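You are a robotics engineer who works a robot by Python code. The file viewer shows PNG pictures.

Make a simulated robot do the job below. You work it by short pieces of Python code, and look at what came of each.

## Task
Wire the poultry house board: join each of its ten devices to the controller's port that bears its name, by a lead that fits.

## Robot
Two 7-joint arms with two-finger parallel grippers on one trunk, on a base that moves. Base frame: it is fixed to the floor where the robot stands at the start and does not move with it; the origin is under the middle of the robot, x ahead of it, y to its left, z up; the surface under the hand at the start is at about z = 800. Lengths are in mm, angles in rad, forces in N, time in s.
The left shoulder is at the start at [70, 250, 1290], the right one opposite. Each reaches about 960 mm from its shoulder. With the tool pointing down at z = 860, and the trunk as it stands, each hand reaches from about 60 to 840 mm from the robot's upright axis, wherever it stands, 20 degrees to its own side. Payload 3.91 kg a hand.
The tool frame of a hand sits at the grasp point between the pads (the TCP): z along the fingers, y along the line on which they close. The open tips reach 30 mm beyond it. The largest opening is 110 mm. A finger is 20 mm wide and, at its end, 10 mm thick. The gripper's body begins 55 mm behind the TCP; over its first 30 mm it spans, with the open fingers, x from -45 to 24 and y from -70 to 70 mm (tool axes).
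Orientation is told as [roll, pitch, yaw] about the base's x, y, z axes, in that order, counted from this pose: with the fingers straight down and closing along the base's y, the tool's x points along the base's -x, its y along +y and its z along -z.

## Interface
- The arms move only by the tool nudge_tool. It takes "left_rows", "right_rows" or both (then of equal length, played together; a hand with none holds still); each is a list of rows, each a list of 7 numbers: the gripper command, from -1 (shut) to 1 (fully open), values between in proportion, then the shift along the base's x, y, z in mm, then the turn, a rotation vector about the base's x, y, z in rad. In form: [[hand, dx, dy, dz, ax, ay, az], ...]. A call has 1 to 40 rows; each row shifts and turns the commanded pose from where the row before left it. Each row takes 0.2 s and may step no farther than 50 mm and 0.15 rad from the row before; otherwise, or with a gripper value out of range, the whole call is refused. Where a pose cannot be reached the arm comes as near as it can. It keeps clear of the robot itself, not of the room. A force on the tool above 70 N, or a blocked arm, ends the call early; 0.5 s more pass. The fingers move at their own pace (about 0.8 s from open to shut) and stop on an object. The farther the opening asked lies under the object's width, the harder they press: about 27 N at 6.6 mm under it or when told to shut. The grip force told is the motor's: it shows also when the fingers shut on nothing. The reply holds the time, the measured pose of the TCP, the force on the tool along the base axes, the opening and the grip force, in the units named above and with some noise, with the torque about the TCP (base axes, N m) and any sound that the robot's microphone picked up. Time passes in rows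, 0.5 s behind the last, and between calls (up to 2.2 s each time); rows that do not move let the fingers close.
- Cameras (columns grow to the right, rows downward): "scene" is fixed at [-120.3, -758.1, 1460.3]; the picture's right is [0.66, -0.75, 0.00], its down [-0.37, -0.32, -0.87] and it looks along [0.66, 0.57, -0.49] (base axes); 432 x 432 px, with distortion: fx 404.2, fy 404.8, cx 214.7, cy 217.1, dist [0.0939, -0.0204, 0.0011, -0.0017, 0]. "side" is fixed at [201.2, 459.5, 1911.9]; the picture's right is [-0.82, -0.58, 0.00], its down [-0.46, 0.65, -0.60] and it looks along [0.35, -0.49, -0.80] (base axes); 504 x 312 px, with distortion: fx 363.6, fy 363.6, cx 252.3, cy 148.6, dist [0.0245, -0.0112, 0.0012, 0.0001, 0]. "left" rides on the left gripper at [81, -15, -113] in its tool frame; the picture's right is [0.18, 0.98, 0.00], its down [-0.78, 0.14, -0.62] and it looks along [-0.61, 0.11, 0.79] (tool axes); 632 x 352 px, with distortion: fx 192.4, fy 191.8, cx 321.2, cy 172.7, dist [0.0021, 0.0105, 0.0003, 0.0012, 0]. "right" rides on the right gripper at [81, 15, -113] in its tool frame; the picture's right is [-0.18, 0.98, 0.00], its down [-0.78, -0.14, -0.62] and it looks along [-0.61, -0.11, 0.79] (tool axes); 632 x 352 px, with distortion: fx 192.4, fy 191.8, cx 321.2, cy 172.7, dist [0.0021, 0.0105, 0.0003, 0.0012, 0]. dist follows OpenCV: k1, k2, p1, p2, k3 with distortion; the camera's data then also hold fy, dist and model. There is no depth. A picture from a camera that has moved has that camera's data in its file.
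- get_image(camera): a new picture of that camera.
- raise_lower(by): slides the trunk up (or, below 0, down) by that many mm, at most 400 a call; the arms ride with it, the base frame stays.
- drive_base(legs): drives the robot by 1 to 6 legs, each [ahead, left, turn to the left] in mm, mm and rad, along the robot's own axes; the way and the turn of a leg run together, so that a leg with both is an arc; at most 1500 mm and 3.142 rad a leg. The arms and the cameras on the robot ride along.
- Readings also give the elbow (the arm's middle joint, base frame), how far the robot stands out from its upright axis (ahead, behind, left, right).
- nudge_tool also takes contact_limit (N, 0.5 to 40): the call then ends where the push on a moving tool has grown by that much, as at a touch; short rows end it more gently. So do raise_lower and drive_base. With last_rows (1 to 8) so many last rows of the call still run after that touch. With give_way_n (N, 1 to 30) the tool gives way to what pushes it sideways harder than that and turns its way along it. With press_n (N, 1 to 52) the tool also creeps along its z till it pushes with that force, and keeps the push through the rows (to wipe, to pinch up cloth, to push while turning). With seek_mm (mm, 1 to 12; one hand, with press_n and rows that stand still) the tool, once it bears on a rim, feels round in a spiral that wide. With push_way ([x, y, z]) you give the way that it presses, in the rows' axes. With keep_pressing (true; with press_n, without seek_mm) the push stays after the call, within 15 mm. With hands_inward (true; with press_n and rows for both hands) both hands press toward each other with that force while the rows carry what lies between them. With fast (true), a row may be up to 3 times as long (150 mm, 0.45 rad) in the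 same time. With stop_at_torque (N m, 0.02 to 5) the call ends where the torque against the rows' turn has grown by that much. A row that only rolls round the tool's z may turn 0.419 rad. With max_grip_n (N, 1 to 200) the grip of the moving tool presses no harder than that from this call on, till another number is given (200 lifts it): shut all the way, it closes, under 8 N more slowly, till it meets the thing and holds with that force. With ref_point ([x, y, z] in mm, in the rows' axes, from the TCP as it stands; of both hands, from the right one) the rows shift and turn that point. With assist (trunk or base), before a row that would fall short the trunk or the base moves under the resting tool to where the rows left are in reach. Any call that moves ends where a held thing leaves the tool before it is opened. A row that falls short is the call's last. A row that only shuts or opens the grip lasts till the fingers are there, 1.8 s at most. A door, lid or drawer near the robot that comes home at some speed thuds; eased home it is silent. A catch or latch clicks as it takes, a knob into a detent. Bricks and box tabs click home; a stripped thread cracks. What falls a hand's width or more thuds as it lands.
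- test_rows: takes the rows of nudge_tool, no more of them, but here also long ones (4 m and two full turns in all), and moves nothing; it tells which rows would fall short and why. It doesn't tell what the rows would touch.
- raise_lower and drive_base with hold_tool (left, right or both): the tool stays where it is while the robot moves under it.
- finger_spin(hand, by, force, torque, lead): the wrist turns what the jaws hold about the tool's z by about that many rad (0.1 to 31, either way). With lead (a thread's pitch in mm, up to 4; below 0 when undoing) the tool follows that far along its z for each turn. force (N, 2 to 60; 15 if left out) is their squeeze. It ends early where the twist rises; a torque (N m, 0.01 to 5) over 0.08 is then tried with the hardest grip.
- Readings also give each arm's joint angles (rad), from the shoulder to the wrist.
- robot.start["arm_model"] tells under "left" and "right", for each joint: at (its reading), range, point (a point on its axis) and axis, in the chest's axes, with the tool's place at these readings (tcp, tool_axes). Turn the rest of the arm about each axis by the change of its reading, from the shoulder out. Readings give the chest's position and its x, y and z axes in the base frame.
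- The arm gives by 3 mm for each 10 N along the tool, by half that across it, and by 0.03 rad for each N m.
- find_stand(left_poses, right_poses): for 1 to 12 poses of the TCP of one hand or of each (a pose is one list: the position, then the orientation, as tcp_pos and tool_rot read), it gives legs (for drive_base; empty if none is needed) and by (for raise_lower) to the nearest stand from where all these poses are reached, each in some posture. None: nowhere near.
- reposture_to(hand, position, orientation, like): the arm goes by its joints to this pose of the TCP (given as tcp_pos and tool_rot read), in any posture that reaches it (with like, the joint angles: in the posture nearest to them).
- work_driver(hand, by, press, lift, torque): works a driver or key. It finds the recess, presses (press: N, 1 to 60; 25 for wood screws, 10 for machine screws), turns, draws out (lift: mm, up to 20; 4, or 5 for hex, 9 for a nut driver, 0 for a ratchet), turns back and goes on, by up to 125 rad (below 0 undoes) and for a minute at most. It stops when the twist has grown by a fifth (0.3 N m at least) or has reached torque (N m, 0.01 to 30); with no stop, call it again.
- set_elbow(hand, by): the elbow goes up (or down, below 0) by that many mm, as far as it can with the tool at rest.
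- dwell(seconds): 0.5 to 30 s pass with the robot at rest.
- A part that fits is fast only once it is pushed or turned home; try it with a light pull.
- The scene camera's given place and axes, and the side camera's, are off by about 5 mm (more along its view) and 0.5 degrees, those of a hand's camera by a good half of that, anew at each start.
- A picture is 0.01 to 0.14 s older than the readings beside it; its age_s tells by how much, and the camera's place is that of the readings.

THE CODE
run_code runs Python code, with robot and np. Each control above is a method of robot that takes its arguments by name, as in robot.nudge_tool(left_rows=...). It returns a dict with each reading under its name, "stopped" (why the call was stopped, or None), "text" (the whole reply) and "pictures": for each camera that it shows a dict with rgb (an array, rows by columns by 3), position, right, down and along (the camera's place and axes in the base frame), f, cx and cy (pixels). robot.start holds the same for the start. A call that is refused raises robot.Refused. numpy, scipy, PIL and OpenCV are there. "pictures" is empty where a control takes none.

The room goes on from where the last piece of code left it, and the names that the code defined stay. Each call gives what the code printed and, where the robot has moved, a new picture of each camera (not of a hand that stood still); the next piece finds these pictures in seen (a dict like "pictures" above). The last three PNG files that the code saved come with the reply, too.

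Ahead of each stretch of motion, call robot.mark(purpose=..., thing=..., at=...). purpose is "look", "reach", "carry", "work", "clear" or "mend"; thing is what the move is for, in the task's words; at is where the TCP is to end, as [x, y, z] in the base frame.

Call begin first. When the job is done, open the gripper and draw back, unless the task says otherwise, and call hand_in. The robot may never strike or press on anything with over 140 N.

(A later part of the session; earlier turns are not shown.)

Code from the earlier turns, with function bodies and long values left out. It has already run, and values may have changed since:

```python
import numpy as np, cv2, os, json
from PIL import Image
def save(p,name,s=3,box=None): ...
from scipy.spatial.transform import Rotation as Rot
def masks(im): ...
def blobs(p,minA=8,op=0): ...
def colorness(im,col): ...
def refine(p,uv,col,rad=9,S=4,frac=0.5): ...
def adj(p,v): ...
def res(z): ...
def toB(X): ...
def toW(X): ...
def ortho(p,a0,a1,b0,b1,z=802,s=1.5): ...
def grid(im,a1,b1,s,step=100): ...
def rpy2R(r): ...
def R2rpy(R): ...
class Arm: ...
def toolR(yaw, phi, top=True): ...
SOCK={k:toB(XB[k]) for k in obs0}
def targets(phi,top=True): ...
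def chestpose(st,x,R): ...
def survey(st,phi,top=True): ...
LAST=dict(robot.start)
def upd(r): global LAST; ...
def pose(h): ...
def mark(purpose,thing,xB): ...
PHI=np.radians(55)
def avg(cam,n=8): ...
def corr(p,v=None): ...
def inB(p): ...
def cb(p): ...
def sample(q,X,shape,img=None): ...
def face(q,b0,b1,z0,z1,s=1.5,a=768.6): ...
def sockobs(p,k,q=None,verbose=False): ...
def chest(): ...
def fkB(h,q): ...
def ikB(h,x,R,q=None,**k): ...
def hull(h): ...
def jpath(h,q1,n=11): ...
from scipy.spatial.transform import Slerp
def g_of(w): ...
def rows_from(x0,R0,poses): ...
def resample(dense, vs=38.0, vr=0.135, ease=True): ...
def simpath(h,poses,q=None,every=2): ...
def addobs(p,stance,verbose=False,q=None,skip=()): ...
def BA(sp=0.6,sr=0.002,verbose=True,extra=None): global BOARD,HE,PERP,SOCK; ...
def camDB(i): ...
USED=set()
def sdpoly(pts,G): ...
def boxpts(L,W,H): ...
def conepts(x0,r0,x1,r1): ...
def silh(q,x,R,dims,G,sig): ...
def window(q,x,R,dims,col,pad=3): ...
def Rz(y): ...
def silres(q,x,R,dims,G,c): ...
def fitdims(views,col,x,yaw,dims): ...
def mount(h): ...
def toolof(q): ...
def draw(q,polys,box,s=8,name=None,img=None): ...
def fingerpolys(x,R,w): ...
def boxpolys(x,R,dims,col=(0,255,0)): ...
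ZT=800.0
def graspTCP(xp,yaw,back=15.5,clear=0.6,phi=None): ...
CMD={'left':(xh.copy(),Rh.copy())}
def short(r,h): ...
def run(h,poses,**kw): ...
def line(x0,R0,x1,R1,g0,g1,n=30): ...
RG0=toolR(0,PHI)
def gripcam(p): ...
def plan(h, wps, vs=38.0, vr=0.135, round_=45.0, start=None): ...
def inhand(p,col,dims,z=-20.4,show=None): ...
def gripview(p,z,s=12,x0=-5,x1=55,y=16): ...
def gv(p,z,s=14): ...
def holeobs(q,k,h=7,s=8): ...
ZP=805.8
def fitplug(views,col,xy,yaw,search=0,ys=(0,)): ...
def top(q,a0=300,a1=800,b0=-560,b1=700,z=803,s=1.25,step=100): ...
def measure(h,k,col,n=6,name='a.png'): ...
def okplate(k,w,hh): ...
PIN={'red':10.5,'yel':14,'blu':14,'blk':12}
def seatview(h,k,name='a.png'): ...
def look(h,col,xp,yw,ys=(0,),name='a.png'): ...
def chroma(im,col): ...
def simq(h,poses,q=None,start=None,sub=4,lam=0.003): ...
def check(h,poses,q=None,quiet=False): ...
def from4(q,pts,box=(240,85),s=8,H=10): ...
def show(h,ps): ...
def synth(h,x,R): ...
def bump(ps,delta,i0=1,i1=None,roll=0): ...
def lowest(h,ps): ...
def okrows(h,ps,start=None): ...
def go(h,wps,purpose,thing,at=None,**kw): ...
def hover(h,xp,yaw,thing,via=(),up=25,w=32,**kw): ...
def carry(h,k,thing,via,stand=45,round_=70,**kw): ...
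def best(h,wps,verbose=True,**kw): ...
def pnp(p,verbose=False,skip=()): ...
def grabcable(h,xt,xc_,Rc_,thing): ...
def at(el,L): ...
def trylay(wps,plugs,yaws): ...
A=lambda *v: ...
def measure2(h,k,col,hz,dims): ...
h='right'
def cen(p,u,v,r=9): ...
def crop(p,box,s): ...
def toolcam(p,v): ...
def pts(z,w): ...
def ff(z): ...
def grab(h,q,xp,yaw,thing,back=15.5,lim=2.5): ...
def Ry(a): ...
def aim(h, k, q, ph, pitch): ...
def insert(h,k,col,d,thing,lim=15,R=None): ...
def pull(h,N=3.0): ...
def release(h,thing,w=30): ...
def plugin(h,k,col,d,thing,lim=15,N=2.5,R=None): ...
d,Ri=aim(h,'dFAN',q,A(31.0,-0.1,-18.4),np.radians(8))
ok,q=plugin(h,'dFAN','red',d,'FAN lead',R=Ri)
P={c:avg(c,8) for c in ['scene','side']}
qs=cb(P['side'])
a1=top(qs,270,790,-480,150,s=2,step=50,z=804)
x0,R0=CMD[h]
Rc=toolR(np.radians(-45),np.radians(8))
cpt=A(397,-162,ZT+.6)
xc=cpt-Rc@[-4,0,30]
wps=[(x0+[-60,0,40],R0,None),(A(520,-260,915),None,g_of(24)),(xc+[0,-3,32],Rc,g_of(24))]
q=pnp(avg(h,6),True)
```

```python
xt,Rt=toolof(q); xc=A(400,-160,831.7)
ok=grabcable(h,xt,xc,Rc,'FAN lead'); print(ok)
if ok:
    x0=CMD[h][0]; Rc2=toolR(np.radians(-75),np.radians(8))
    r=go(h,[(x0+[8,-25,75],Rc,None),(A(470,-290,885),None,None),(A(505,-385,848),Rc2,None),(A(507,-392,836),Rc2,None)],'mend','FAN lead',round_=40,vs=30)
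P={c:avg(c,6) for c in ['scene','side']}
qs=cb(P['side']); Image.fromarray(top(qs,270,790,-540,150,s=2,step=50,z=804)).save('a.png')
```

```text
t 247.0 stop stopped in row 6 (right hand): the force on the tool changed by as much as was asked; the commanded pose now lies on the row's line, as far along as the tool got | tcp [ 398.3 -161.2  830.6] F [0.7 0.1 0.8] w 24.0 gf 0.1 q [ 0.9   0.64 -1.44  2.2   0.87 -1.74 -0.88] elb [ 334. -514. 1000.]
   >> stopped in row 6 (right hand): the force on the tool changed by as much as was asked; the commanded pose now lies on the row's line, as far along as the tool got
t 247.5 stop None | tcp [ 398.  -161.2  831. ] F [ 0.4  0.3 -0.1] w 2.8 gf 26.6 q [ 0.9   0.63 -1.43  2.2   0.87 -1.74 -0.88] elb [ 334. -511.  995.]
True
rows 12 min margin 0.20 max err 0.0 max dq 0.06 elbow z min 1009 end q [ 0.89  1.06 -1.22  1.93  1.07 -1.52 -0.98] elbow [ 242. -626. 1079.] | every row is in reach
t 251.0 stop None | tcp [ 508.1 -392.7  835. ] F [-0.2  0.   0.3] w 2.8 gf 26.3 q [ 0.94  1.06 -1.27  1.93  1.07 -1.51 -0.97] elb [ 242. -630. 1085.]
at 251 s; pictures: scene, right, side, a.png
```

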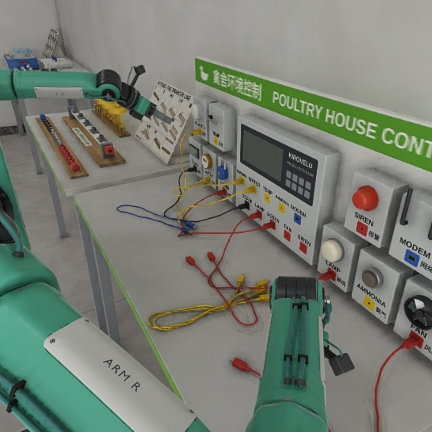

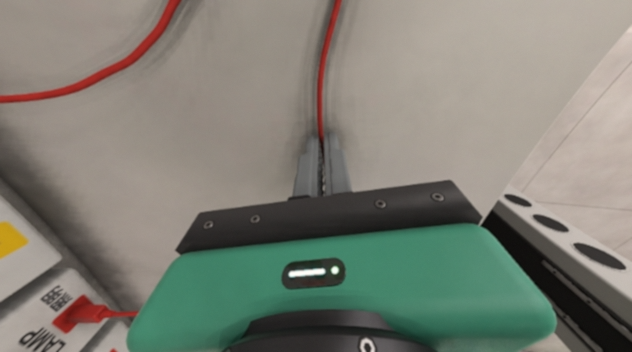

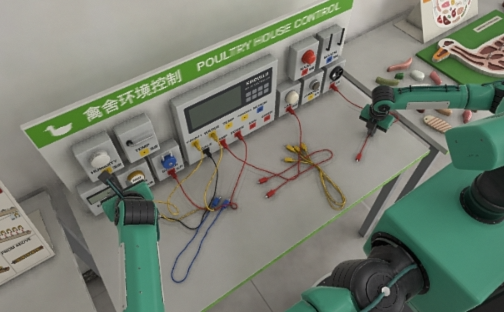

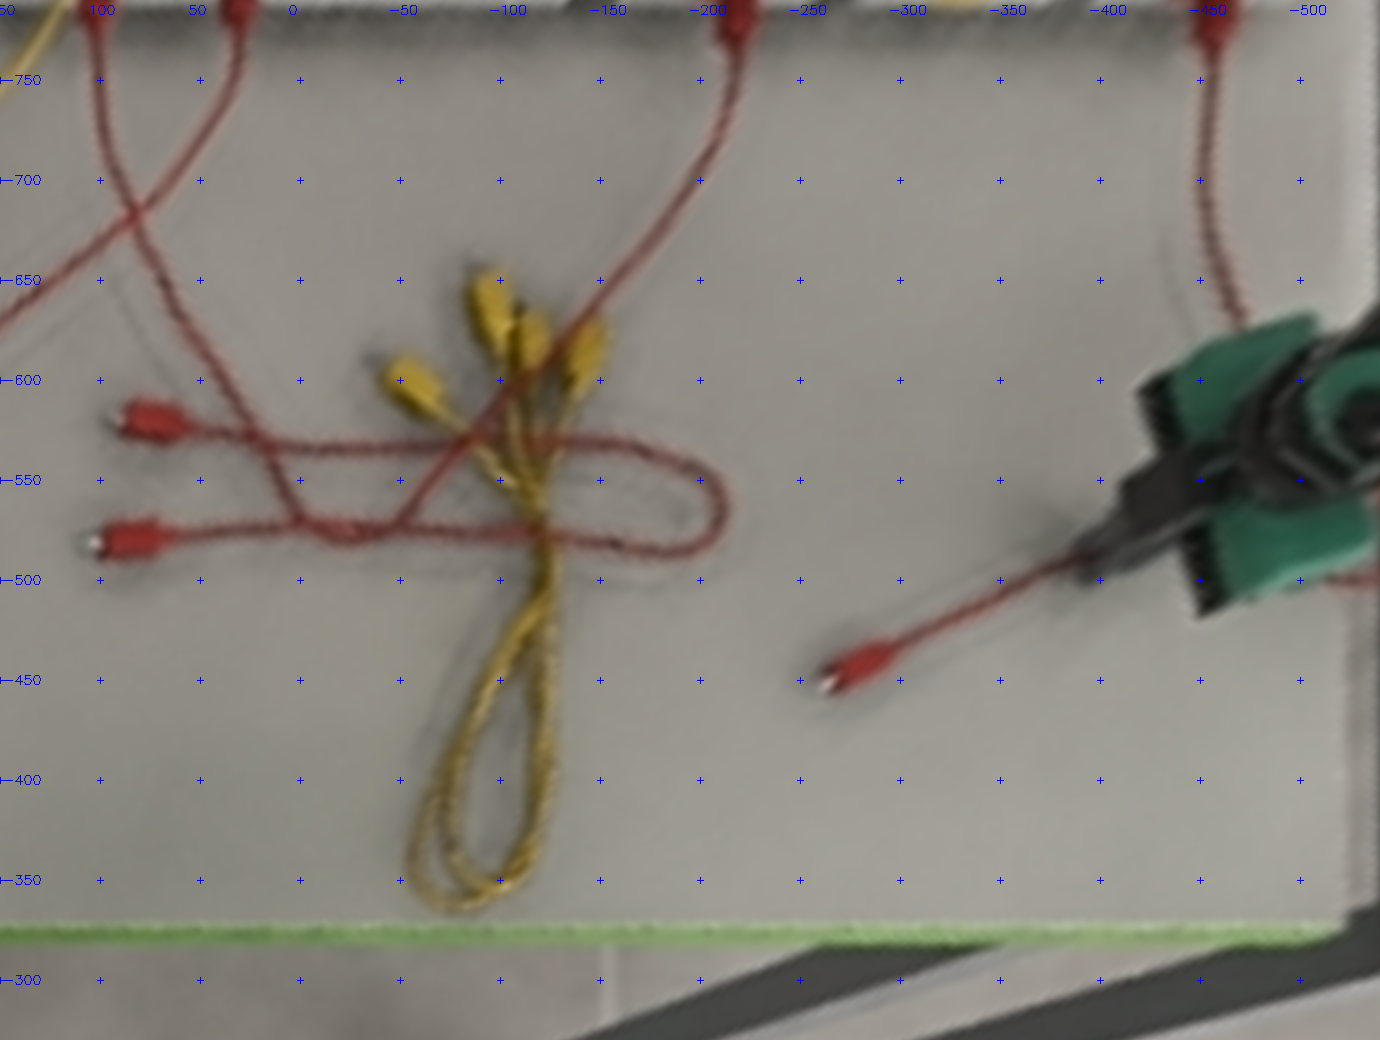

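```python
x0,R0=CMD[h]; xp=A(518.1,99.7,ZP); yw=np.radians(99); xg,Rg=graspTCP(xp,yw)
wps=[(x0+[0,0,45],R0,g_of(24)),(A(505,-300,925),None,None),(A(520,-20,900),toolR(np.radians(85),np.radians(52)),None),(xg+[0,-3,25],Rg,g_of(32))]
ps=best(h,wps,round_=50); ps=[(x0,R0,g_of(22))]+[(x,R,max(g,g_of(22))) for x,R,g in ps]; show(h,ps); print(check(h,ps))
```

```text
pitch 17.25 cost 4.64
[ 507. -392.  836.] [ 0.93  1.06 -1.27  1.94  1.08 -1.51 -0.97] 0.01 0.0 [ 245. -629. 1085.]
[ 507. -392.  856.] [ 0.96  1.07 -1.26  1.96  1.11 -1.54 -0.97] 0.03 0.0 [ 245. -631. 1092.]
[ 507. -383.  883.] [ 1.    1.07 -1.25  2.    1.13 -1.6  -0.99] 0.06 0.0 [ 251. -631. 1098.]
[ 507. -370.  892.] [ 1.03  1.04 -1.28  2.05  1.06 -1.65 -1.05] 0.07 0.0 [ 263. -624. 1098.]
[ 506. -354.  899.] [ 1.05  1.01 -1.31  2.09  0.98 -1.69 -1.1 ] 0.08 0.0 [ 274. -617. 1097.]
[ 506. -338.  906.] [ 1.08  0.98 -1.34  2.14  0.9  -1.71 -1.16] 0.08 0.0 [ 285. -610. 1096.]
[ 506. -322.  913.] [ 1.09  0.95 -1.38  2.18  0.82 -1.72 -1.22] 0.08 0.0 [ 293. -604. 1096.]
[ 506. -306.  917.] [ 1.11  0.93 -1.42  2.22  0.73 -1.71 -1.29] 0.09 0.0 [ 301. -599. 1095.]
[ 506. -290.  920.] [ 1.12  0.91 -1.45  2.26  0.64 -1.69 -1.35] 0.09 0.0 [ 306. -594. 1094.]
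[ 507. -273.  921.] [ 1.12  0.9  -1.49  2.29  0.55 -1.65 -1.42] 0.09 0.0 [ 310. -591. 1093.]
[ 507. -256.  921.] [ 1.12  0.89 -1.53  2.31  0.47 -1.59 -1.48] 0.09 0.0 [ 313. -588. 1091.]
[ 508. -238.  919.] [ 1.12  0.89 -1.56  2.32  0.38 -1.52 -1.55] 0.08 0.0 [ 314. -587. 1090.]
[ 509. -221.  918.] [ 1.12  0.89 -1.59  2.33  0.31 -1.43 -1.61] 0.09 0.0 [ 314. -586. 1089.]
[ 510. -204.  916.] [ 1.12  0.89 -1.62  2.33  0.25 -1.33 -1.67] 0.1 0.0 [ 313. -587. 1088.]
[ 511. -186.  915.] [ 1.12  0.89 -1.64  2.32  0.21 -1.21 -1.73] 0.11 0.0 [ 313. -587. 1088.]
[ 512. -169.  913.] [ 1.13  0.89 -1.66  2.3   0.18 -1.09 -1.8 ] 0.12 0.0 [ 313. -587. 1089.]
[ 513. -151.  912.] [ 1.14  0.88 -1.68  2.28  0.18 -0.96 -1.86] 0.13 0.0 [ 315. -586. 1092.]
[ 514. -134.  910.] [ 1.16  0.88 -1.71  2.24  0.19 -0.83 -1.93] 0.13 0.0 [ 320. -584. 1095.]
[ 515. -117.  909.] [ 1.2   0.86 -1.74  2.21  0.23 -0.7  -2.01] 0.13 0.0 [ 328. -580. 1101.]
[516. -99. 907.] [ 1.25  0.83 -1.79  2.16  0.29 -0.57 -2.1 ] 0.13 0.0 [ 339. -572. 1111.]
[517. -82. 906.] [ 1.32  0.79 -1.86  2.11  0.36 -0.43 -2.18] 0.13 0.0 [ 355. -561. 1127.]
[518. -65. 904.] [ 1.41  0.74 -1.96  2.05  0.44 -0.29 -2.25] 0.14 0.0 [ 376. -545. 1149.]
[518. -48. 902.] [ 1.52  0.66 -2.08  1.99  0.51 -0.14 -2.3 ] 0.15 0.0 [ 399. -520. 1178.]
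[519. -31. 898.] [ 1.61  0.56 -2.2   1.91  0.54  0.02 -2.31] 0.16 0.0 [ 420. -488. 1207.]
[520.  -7. 890.] [ 1.66  0.44 -2.28  1.83  0.54  0.14 -2.29] 0.13 0.0 [ 441. -447. 1225.]
[522.  26. 873.] [ 1.66  0.31 -2.32  1.72  0.53  0.23 -2.26] 0.13 0.0 [ 458. -398. 1227.]
[523.  52. 858.] [ 1.66  0.2  -2.36  1.63  0.51  0.3  -2.23] 0.11 0.0 [ 467. -356. 1228.]
[523.  63. 851.] [ 1.65  0.17 -2.37  1.59  0.5   0.34 -2.23] 0.04 0.0 [ 470. -342. 1222.]
rows 28 min margin 0.19 max err 0.0 max dq 0.16 elbow z min 1085 end q [ 1.65  0.17 -2.37  1.59  0.5   0.34 -2.23] elbow [ 470. -342. 1222.] | every row is in reach
True
at 251 s; pictures: scene, side
```

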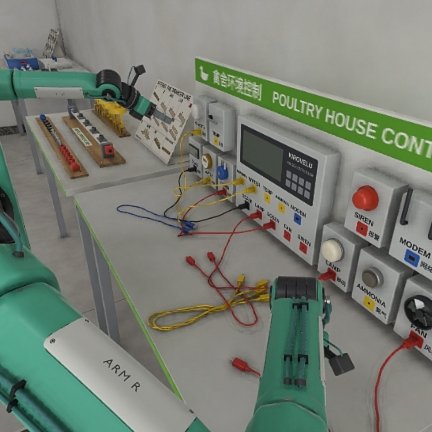

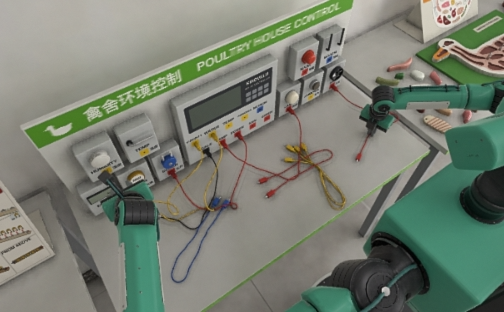

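```python
mark('reach','SIREN lead',xg); r=run(h,ps)
q,xp,yw=look(h,'red',xp,yw,ys=(-6,0,6))
P={c:avg(c,6) for c in ['scene','side']}
qs=cb(P['side']); Image.fromarray(top(qs,270,790,-640,150,s=1.7,step=50,z=804)).save('b.png')
```

```text
t 258.3 stop None | tcp [524.   62.7 852.2] F [ 0.  -0.6 -0.4] w 31.7 gf 0.0 q [ 1.67  0.16 -2.39  1.6   0.54  0.35 -2.26] elb [ 468. -344. 1229.]
pnp [] [] [ 0.585 -0.323  1.06  -0.    -0.    -0.   ]  cam-reading [-0.3 -0.5 -0.2]
plug [518.8  99.2 805.8] yaw 94.8 fit 0.098 tool [523.7  62.2 852. ]
at 258 s; pictures: scene, right, side, a.png, b.png
```

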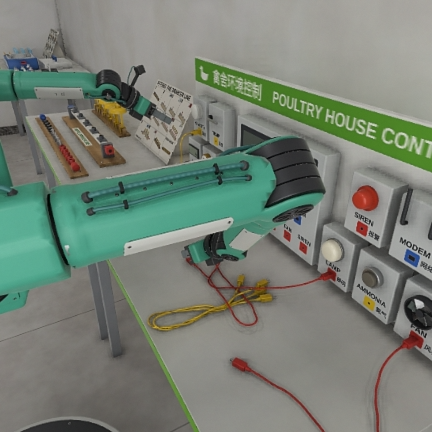

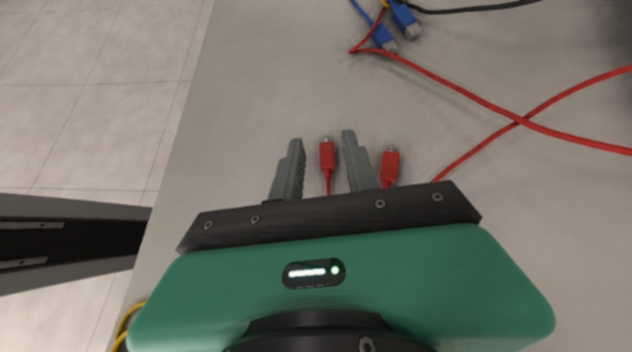

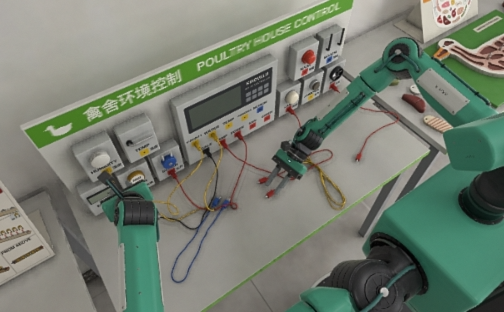

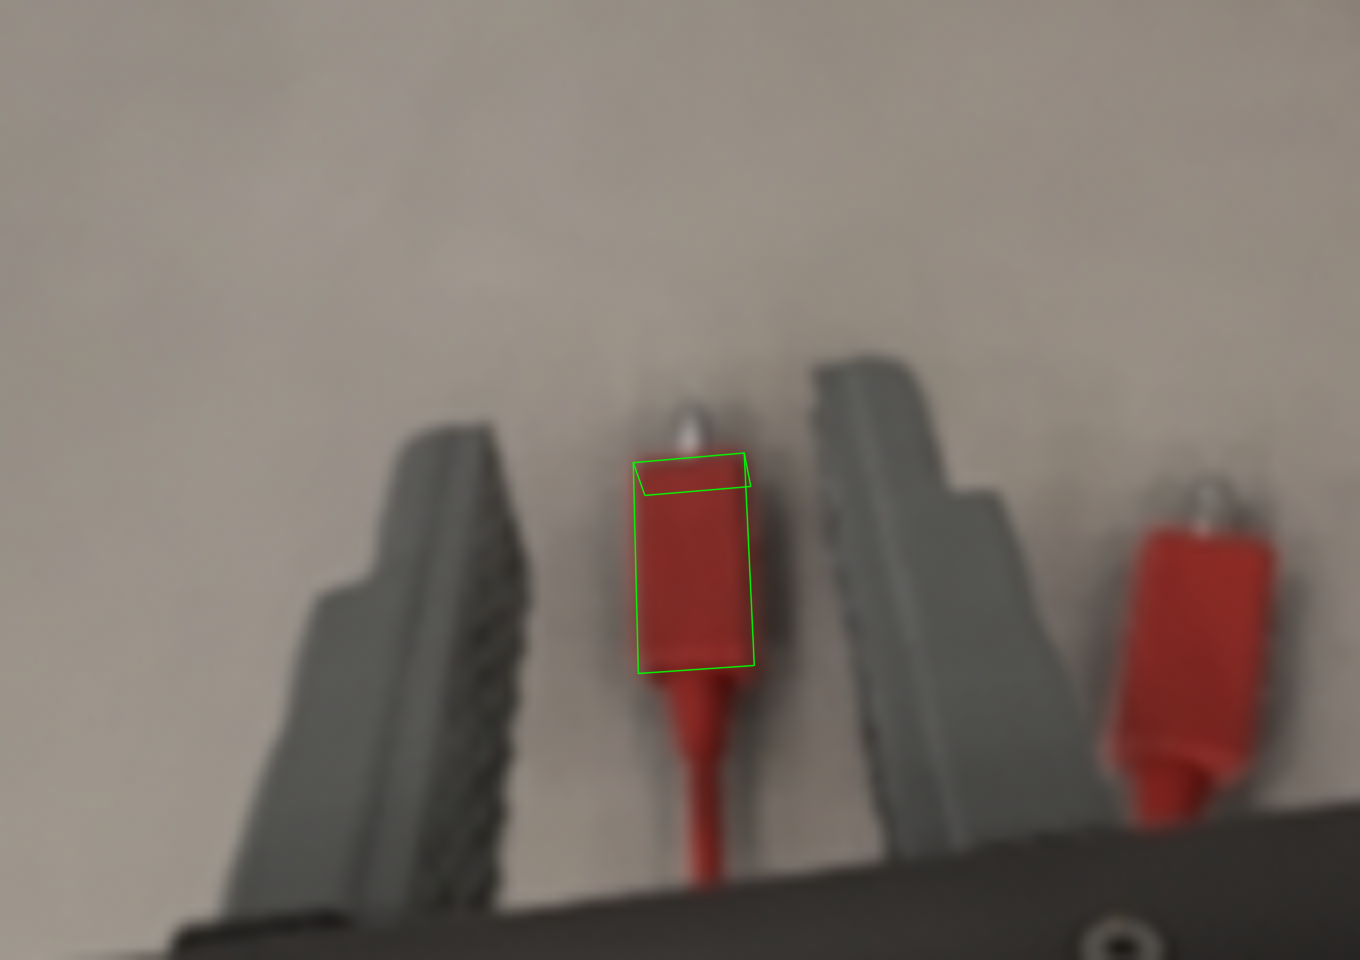

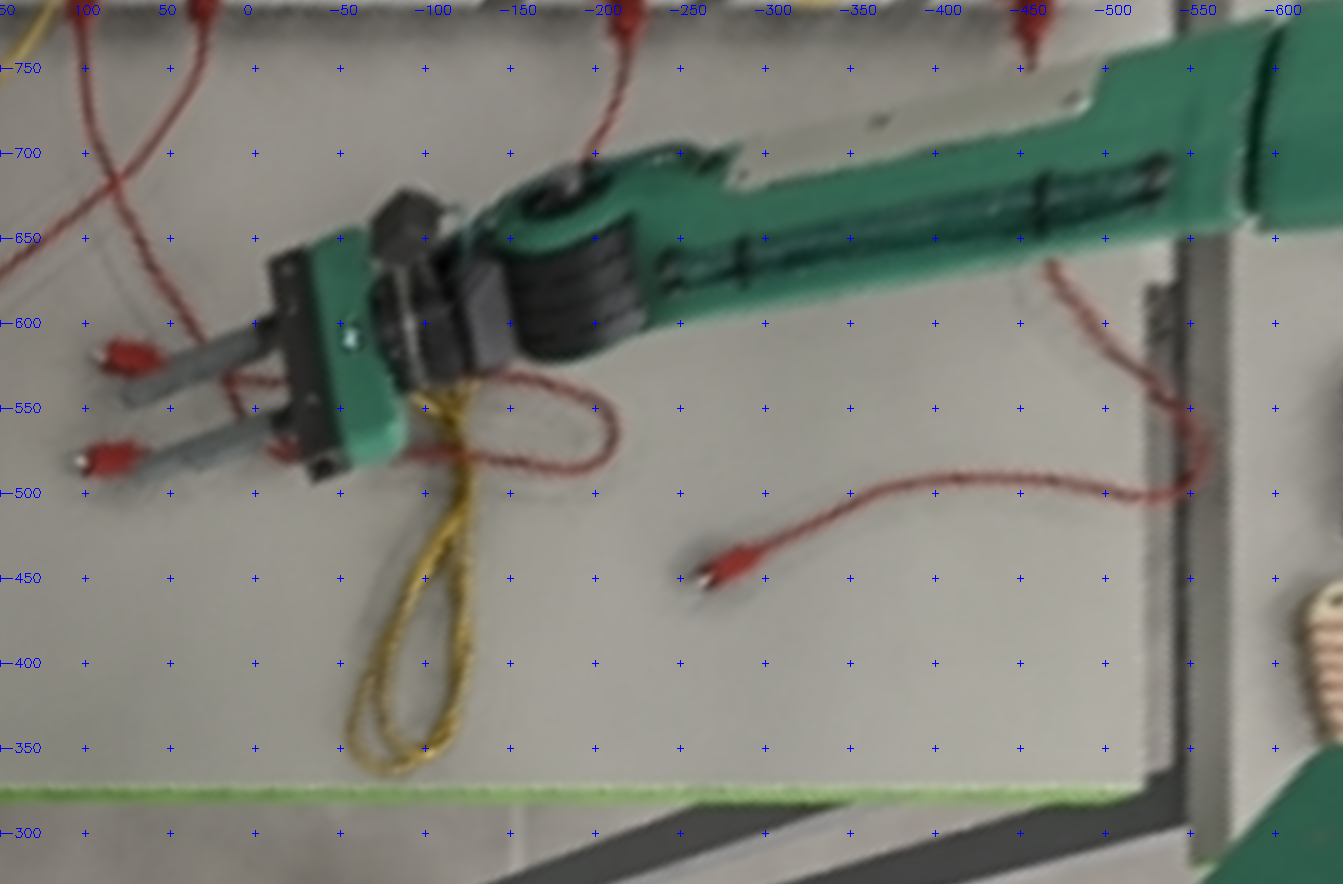

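```python
if grab(h,q,xp,yw,'SIREN lead',back=16.3):
    x0=CMD[h][0]
    r=carry(h,'dSIR','SIREN lead',via=[(x0+[0,-20,90],CMD[h][1],None),(A(560,-130,1010),toolR(np.radians(45),PHI),None),(A(625,-247,1032),RG0,None)],stand=45,round_=80)
    if r and not r['stopped']: d,q=measure(h,'dSIR','red')
```

```text
grab correction [-2.  2.  0.] turn 4.2 deg down -27.4
t 260.5 stop stopped in row 8 (right hand): the force on the tool changed by as much as was asked; the commanded pose now lies on the row's line, as far along as the tool got | tcp [520.4  64.9 825. ] F [-1.  -0.5  0.8] w 31.7 gf 0.3 q [ 1.58  0.19 -2.33  1.59  0.54  0.25 -2.29] elb [ 465. -353. 1193.]
   >> stopped in row 8 (right hand): the force on the tool changed by as much as was asked; the commanded pose now lies on the row's line, as far along as the tool got
t 261.1 stop None | tcp [520.1  64.6 825.1] F [0.4 0.8 0.2] w 13.9 gf 27.1 q [ 1.58  0.19 -2.33  1.59  0.54  0.25 -2.29] elb [ 465. -353. 1193.]
rows 18 min margin 0.21 max err 0.0 max dq 0.14 elbow z min 1209 end q [ 1.65  0.81 -1.85  1.95  0.55 -1.08 -1.63] elbow [ 362. -565. 1224.] | every row is in reach
t 265.2 stop None | tcp [ 688.5 -247.4 1031.1] F [ 0.4 -0.1  0.3] w 14.0 gf 27.5 q [ 1.68  0.81 -1.87  1.96  0.56 -1.08 -1.63] elb [ 357. -567. 1227.]
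pnp ['cMOD', 'dSIR', 'dMOD'] [] [ 0.623 -0.203 -0.008  0.    -0.001  0.003] max px 0.06 cam-reading [-0.  -0.6 -1. ]
hole off [ 0.    0.27 -0.36] 5.8 5.7
in hand [ 34.29  -0.21 -18.4 ] w 13.5 | tool [ 688.5 -247.9 1030.1] rot err [-0.003  0.002  0.008] | to go [45.36  0.54  0.04]
at 265 s; pictures: scene, right, side, a.png
```

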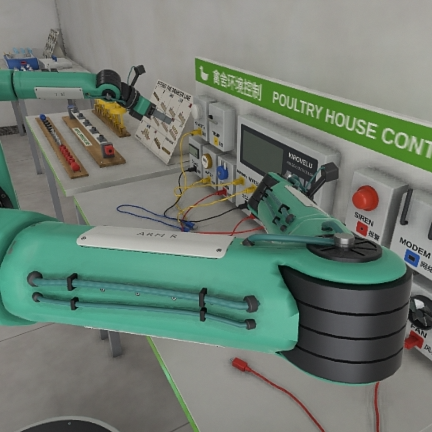

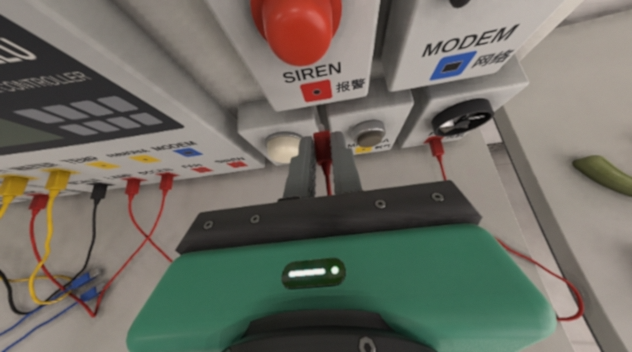

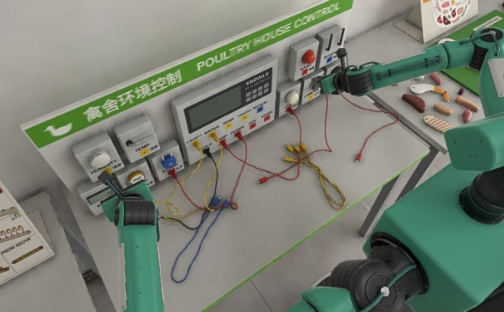

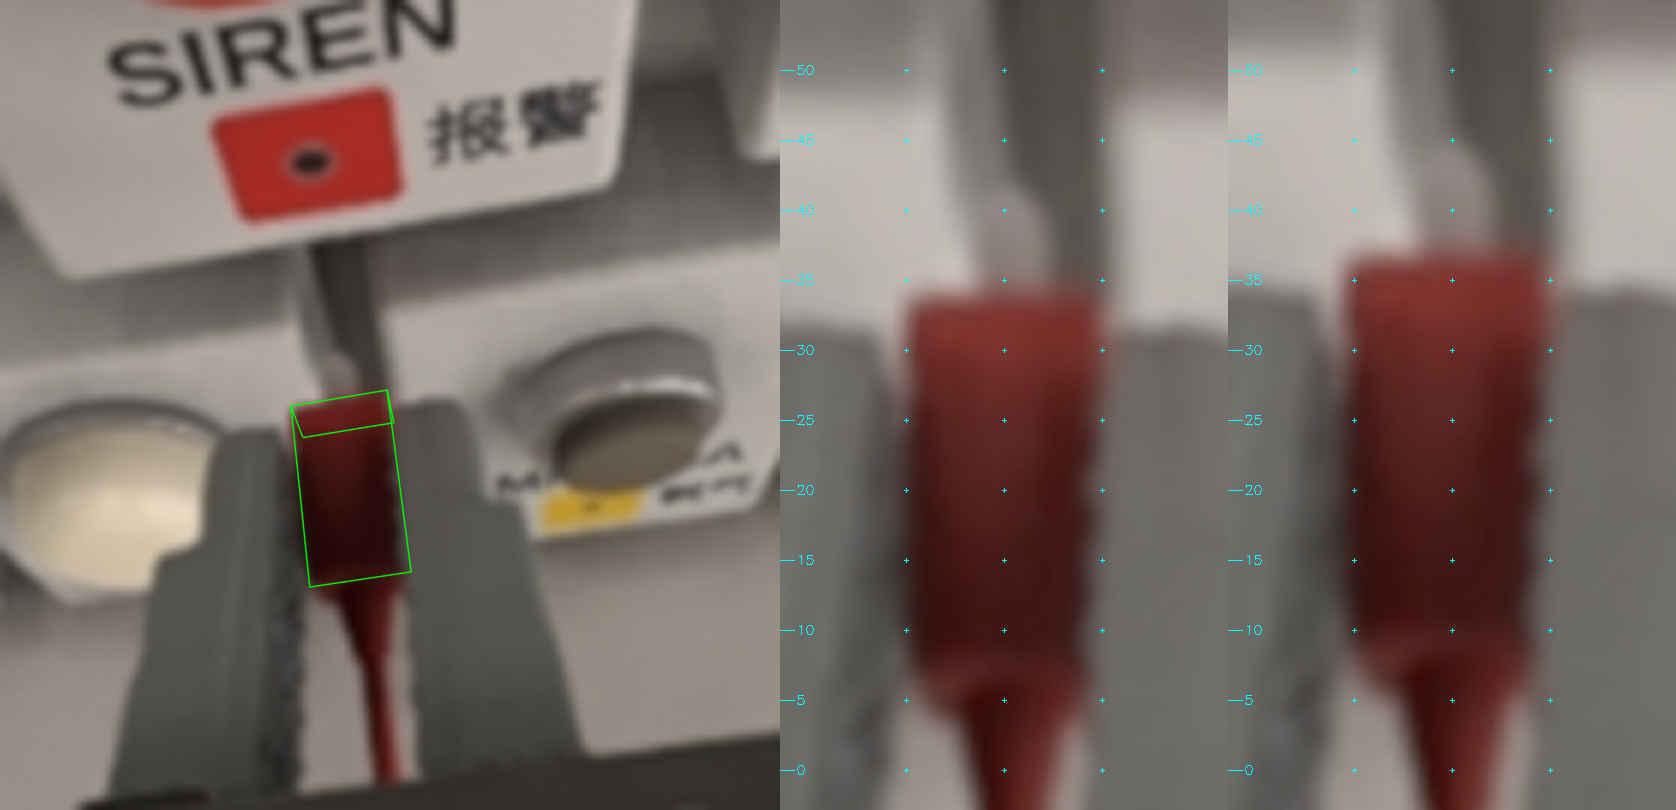

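```python
d,Ri=aim(h,'dSIR',q,A(34.0,-0.2,-18.4),np.radians(3))
ok,q=plugin(h,'dSIR','red',d,'SIREN lead',R=Ri); print(ok)
P={c:avg(c,6) for c in ['scene','side','left']}
qs=cb(P['side']); Image.fromarray(top(qs,270,790,-400,150,s=2.2,step=50,z=804)).save('b.png')
```

```text
to go [44.74  0.53 -1.76]
t 268.1 stop stopped in row 10 (right hand): the force on the tool changed by as much as was asked; the commanded pose now lies on the row's line, as far along as the tool got | tcp [ 731.3 -245.8 1028.4] F [-3.  -0.7  1.1] w 13.9 gf 27.3 q [ 1.64  0.76 -1.85  1.82  0.51 -1.   -1.64] elb [ 369. -552. 1218.]
   >> heard: snap
   >> stopped in row 10 (right hand): the force on the tool changed by as much as was asked; the commanded pose now lies on the row's line, as far along as the tool got
went 42.8 of 44.7 snap
pnp ['cMOD', 'cFAN', 'cSIR', 'dMOD'] [] [ 0.04  -0.053  1.108  0.001 -0.002  0.002] max px 0.05 cam-reading [ 1.2 -1.1 -0.3]
tool [ 732.5 -247.  1028.1] rel socket [ 35.7  -0.4 -16.4]
t 268.8 stop None | tcp [ 731.2 -245.8 1028.1] F [3.3 0.7 0.9] w 13.9 gf 26.7 q [ 1.64  0.76 -1.85  1.83  0.49 -1.01 -1.63] elb [ 375. -554. 1218.]
   >> left_mean force: [0.05, 0.13, -0.29]
   >> right_mean force: [2.87, -1.35, 1.45]
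pull 3.3 N, moved -0.1 of -2.6
True
at 269 s; pictures: scene, right, side, a.png, b.png
```

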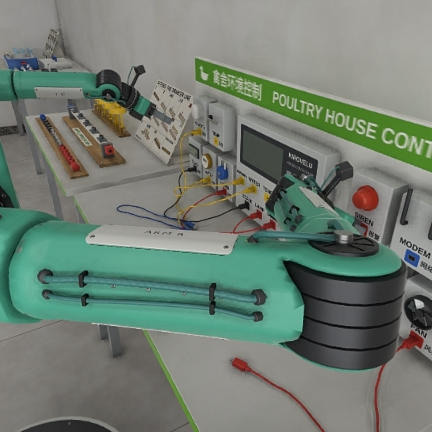

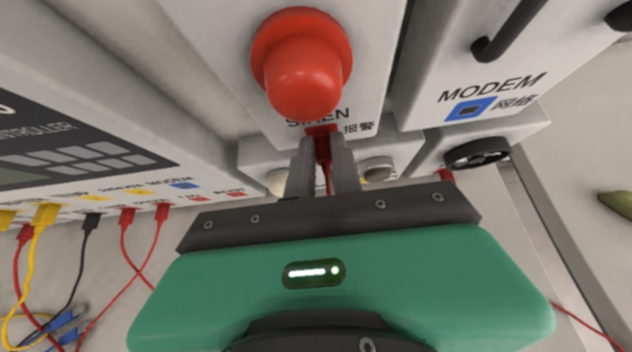

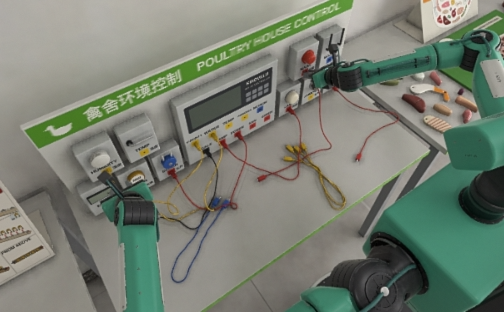

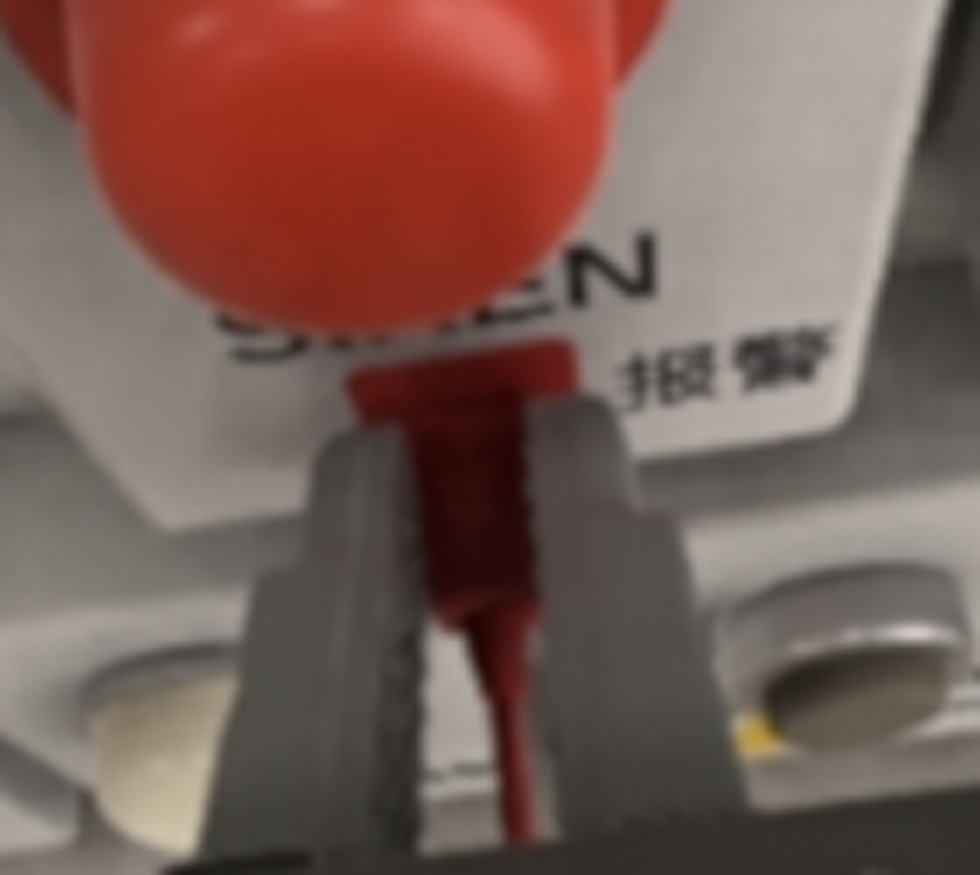

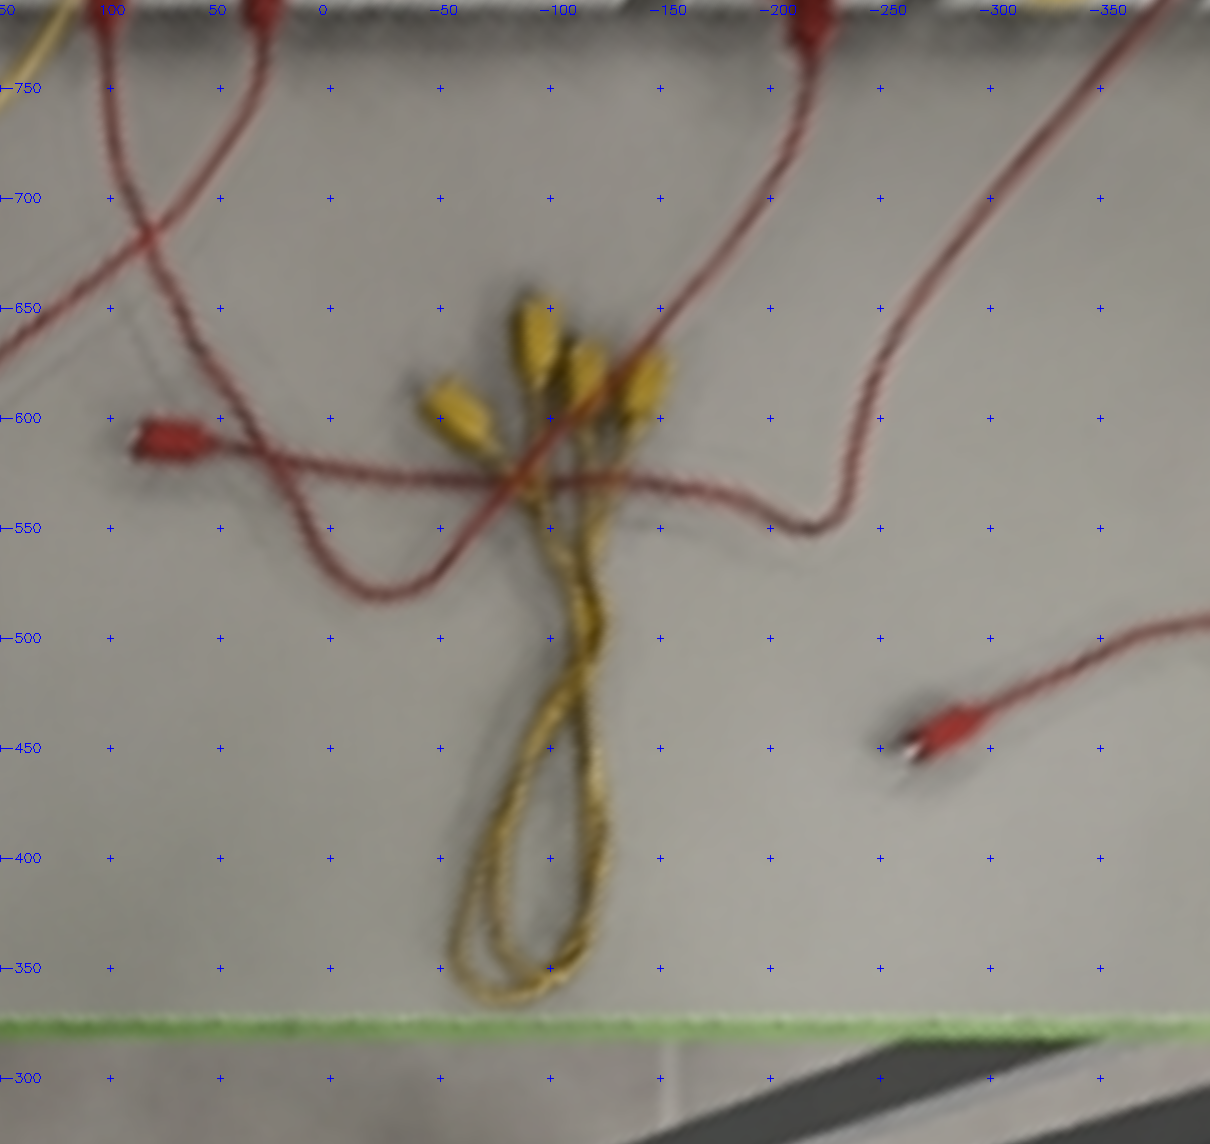

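```python
release(h,'SIREN lead'); x0,R0=CMD[h]
r=go(h,[(x0+[-60,0,40],R0,None),(x0+[-130,-45,50],RG0,None)],'clear','SIREN lead')
h='left'; x0,R0=CMD[h]
Rc=toolR(np.radians(-10),np.radians(14))
for wps in ([(A(480,150,1020),None,None),(A(385,-72,905),Rc,g_of(16))],
            [(A(560,380,1060),toolR(np.radians(-25),np.radians(62)),None),(A(450,100,990),toolR(np.radians(-20),np.radians(35)),None),(A(385,-72,905),Rc,g_of(16))]):
    ps=best(h,wps,round_=120); show(h,ps[::1]); print(check(h,ps))
```

```text
t 269.3 stop None | tcp [ 730.3 -247.1 1027.9] F [ 0.  -0.3  0. ] w 29.8 gf 0.0 q [ 1.64  0.76 -1.85  1.83  0.49 -1.01 -1.63] elb [ 374. -552. 1217.]
rows 6 min margin 0.27 max err 0.0 max dq 0.10 elbow z min 1225 end q [ 1.76  1.04 -1.85  2.24  0.61 -1.17 -1.67] elbow [ 288. -623. 1243.] | every row is in reach
t 271.0 stop None | tcp [ 598.7 -290.6 1077.4] F [ 0.4 -0.1  0.5] w 29.8 gf 0.0 q [ 1.77  1.04 -1.85  2.25  0.6  -1.17 -1.67] elb [ 286. -626. 1243.]
pitch -18 cost 2.71
[ 615.  484. 1087.] [ 1.96  1.53 -1.98  1.93 -2.06  0.71  0.63] 0.05 0.0 [ 114.  611. 1211.]
[ 602.  451. 1080.] [ 1.96  1.52 -1.99  2.01 -2.1   0.77  0.72] 0.08 0.0 [ 118.  610. 1212.]
[ 588.  417. 1074.] [ 1.97  1.48 -1.98  2.06 -2.06  0.89  0.75] 0.12 0.0 [ 133.  608. 1219.]
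[ 574.  384. 1067.] [ 1.97  1.42 -1.98  2.11 -2.    1.    0.8 ] 0.1 0.0 [ 152.  605. 1228.]
[ 561.  350. 1060.] [ 1.97  1.36 -1.98  2.15 -1.95  1.08  0.85] 0.09 0.0 [ 175.  599. 1238.]
[ 547.  316. 1053.] [ 1.97  1.29 -1.98  2.18 -1.9   1.15  0.92] 0.07 0.0 [ 201.  590. 1248.]
[ 534.  283. 1047.] [ 1.97  1.21 -1.98  2.2  -1.84  1.2   0.99] 0.08 0.0 [ 228.  579. 1259.]
[ 520.  249. 1040.] [ 1.96  1.13 -1.98  2.22 -1.79  1.24  1.06] 0.08 0.0 [ 256.  564. 1269.]
[ 506.  216. 1032.] [ 1.94  1.04 -1.97  2.24 -1.76  1.26  1.14] 0.09 0.0 [ 284.  547. 1276.]
[ 493.  183. 1022.] [ 1.92  0.95 -1.97  2.25 -1.73  1.27  1.23] 0.09 0.0 [ 313.  526. 1282.]
[ 479.  150. 1012.] [ 1.89  0.86 -1.96  2.26 -1.72  1.27  1.31] 0.09 0.0 [ 341.  502. 1284.]
[466. 118. 999.] [ 1.86  0.77 -1.95  2.27 -1.73  1.26  1.4 ] 0.09 0.0 [ 368.  475. 1284.]
[453.  86. 986.] [ 1.82  0.67 -1.95  2.27 -1.75  1.26  1.5 ] 0.09 0.0 [ 393.  445. 1280.]
[439.  55. 971.] [ 1.79  0.58 -1.95  2.26 -1.79  1.26  1.59] 0.1 0.0 [ 416.  413. 1272.]
[426.  25. 955.] [ 1.75  0.48 -1.95  2.25 -1.84  1.26  1.68] 0.1 0.0 [ 436.  378. 1262.]
[413.  -6. 939.] [ 1.71  0.38 -1.95  2.24 -1.89  1.27  1.77] 0.1 0.0 [ 453.  340. 1250.]
[400. -37. 923.] [ 1.67  0.28 -1.95  2.21 -1.94  1.29  1.85] 0.1 0.0 [ 465.  302. 1236.]
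[390. -61. 911.] [ 1.64  0.2  -1.96  2.18 -2.    1.3   1.92] 0.08 0.0 [ 472.  269. 1224.]
[385. -72. 905.] [ 1.62  0.16 -1.96  2.16 -1.99  1.3   1.92] 0.03 0.0 [ 474.  257. 1218.]
rows 19 min margin 0.25 max err 0.0 max dq 0.12 elbow z min 1211 end q [ 1.62  0.16 -1.96  2.16 -1.99  1.3   1.92] elbow [ 474.  257. 1218.] | every row is in reach
True
pitch -29.25 cost 3.58
[ 614.  485. 1086.] [ 1.95  1.55 -1.99  1.92 -2.02  0.63  0.55] 0.04 0.0 [ 105.  611. 1207.]
[ 597.  453. 1078.] [ 1.94  1.59 -2.    1.99 -1.99  0.55  0.46] 0.08 0.0 [  93.  612. 1201.]
[ 581.  421. 1070.] [ 1.94  1.58 -2.    2.04 -1.85  0.6   0.31] 0.16 0.0 [  94.  612. 1202.]
[ 566.  389. 1062.] [ 1.94  1.56 -2.    2.08 -1.74  0.65  0.19] 0.12 0.0 [ 101.  612. 1204.]
[ 551.  356. 1054.] [ 1.95  1.51 -2.    2.13 -1.77  0.78  0.28] 0.13 0.0 [ 121.  610. 1213.]
[ 538.  323. 1046.] [ 1.95  1.42 -2.    2.18 -1.79  0.92  0.42] 0.14 0.0 [ 152.  605. 1226.]
[ 524.  289. 1037.] [ 1.96  1.33 -2.    2.21 -1.79  1.03  0.55] 0.13 0.0 [ 188.  595. 1240.]
[ 511.  256. 1029.] [ 1.95  1.22 -2.    2.24 -1.76  1.11  0.67] 0.12 0.0 [ 225.  581. 1254.]
[ 498.  223. 1021.] [ 1.94  1.11 -2.01  2.25 -1.73  1.16  0.78] 0.12 0.0 [ 262.  561. 1267.]
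[ 485.  189. 1012.] [ 1.92  1.   -2.    2.26 -1.71  1.19  0.9 ] 0.11 0.0 [ 297.  539. 1276.]
[ 472.  156. 1003.] [ 1.9   0.9  -1.99  2.27 -1.7   1.21  1.01] 0.11 0.0 [ 329.  513. 1282.]
[459. 123. 993.] [ 1.87  0.8  -1.99  2.27 -1.7   1.21  1.13] 0.12 0.0 [ 359.  484. 1284.]
[447.  90. 981.] [ 1.84  0.7  -1.98  2.27 -1.73  1.21  1.26] 0.13 0.0 [ 387.  453. 1282.]
[434.  58. 968.] [ 1.8   0.59 -1.97  2.27 -1.76  1.21  1.4 ] 0.14 0.0 [ 412.  418. 1276.]
[422.  27. 954.] [ 1.76  0.49 -1.96  2.26 -1.81  1.22  1.54] 0.14 0.0 [ 434.  382. 1267.]
[410.  -5. 938.] [ 1.72  0.39 -1.96  2.24 -1.87  1.24  1.67] 0.14 0.0 [ 451.  343. 1254.]
[399. -36. 923.] [ 1.68  0.28 -1.96  2.21 -1.94  1.26  1.8 ] 0.13 0.0 [ 465.  303. 1240.]
[389. -61. 910.] [ 1.64  0.19 -1.97  2.19 -2.01  1.3   1.92] 0.11 0.0 [ 472.  268. 1227.]
[385. -72. 905.] [ 1.63  0.16 -1.97  2.16 -1.99  1.3   1.92] 0.03 0.0 [ 474.  256. 1221.]
rows 19 min margin 0.24 max err 0.0 max dq 0.16 elbow z min 1201 end q [ 1.63  0.16 -1.97  2.16 -1.99  1.3   1.92] elbow [ 474.  256. 1221.] | every row is in reach
True
at 271 s; pictures: scene, right, side
```

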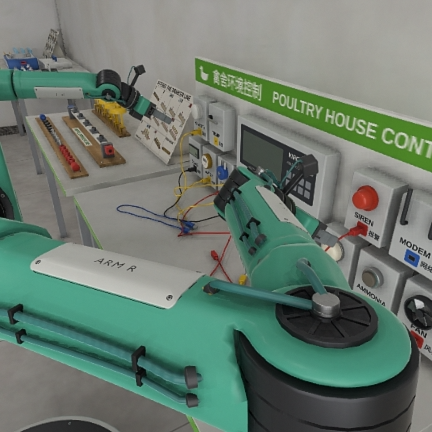

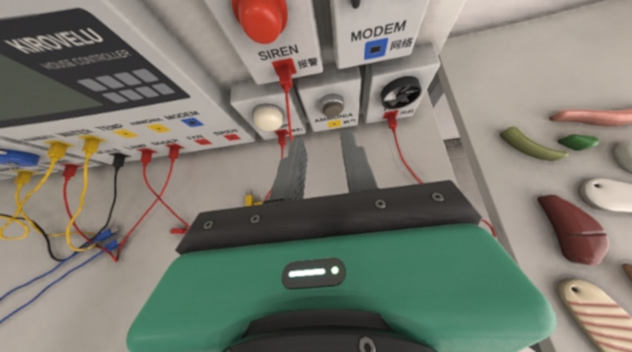

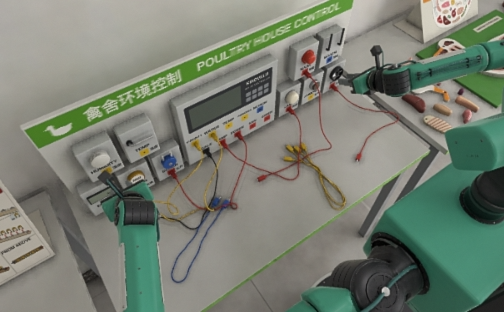

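```python
ps=best(h,[(A(480,150,1020),None,None),(A(440,-45,915),toolR(np.radians(-8),np.radians(20)),g_of(16))],round_=120)
if check(h,ps):
    mark('reach','TEMP lead',A(365,-76,832)); r=run(h,ps)
p=avg(h,8); q=pnp(p,True)
Image.fromarray(top(q,320,670,-200,30,s=4,step=25,z=805)).save('a.png'); save(p,'b.png',2)
```

```text
pitch -18.75 cost 2.61
rows 18 min margin 0.25 max err 0.0 max dq 0.12 elbow z min 1210 end q [ 1.64  0.27 -1.97  2.14 -2.08  1.3   1.86] elbow [ 467.  299. 1226.] | every row is in reach
t 276.0 stop None | tcp [439.9 -46.2 913.2] F [-0.1  0.2  0.4] w 16.3 gf 0.1 q [ 1.65  0.27 -1.97  2.15 -2.08  1.3   1.86] elb [ 464.  297. 1228.]
pnp [] [] [ 1.067 -0.388 -0.141 -0.    -0.    -0.   ]  cam-reading [ 0.5 -0.  -1.3]
at 276 s; pictures: scene, left, side, a.png, b.png
```

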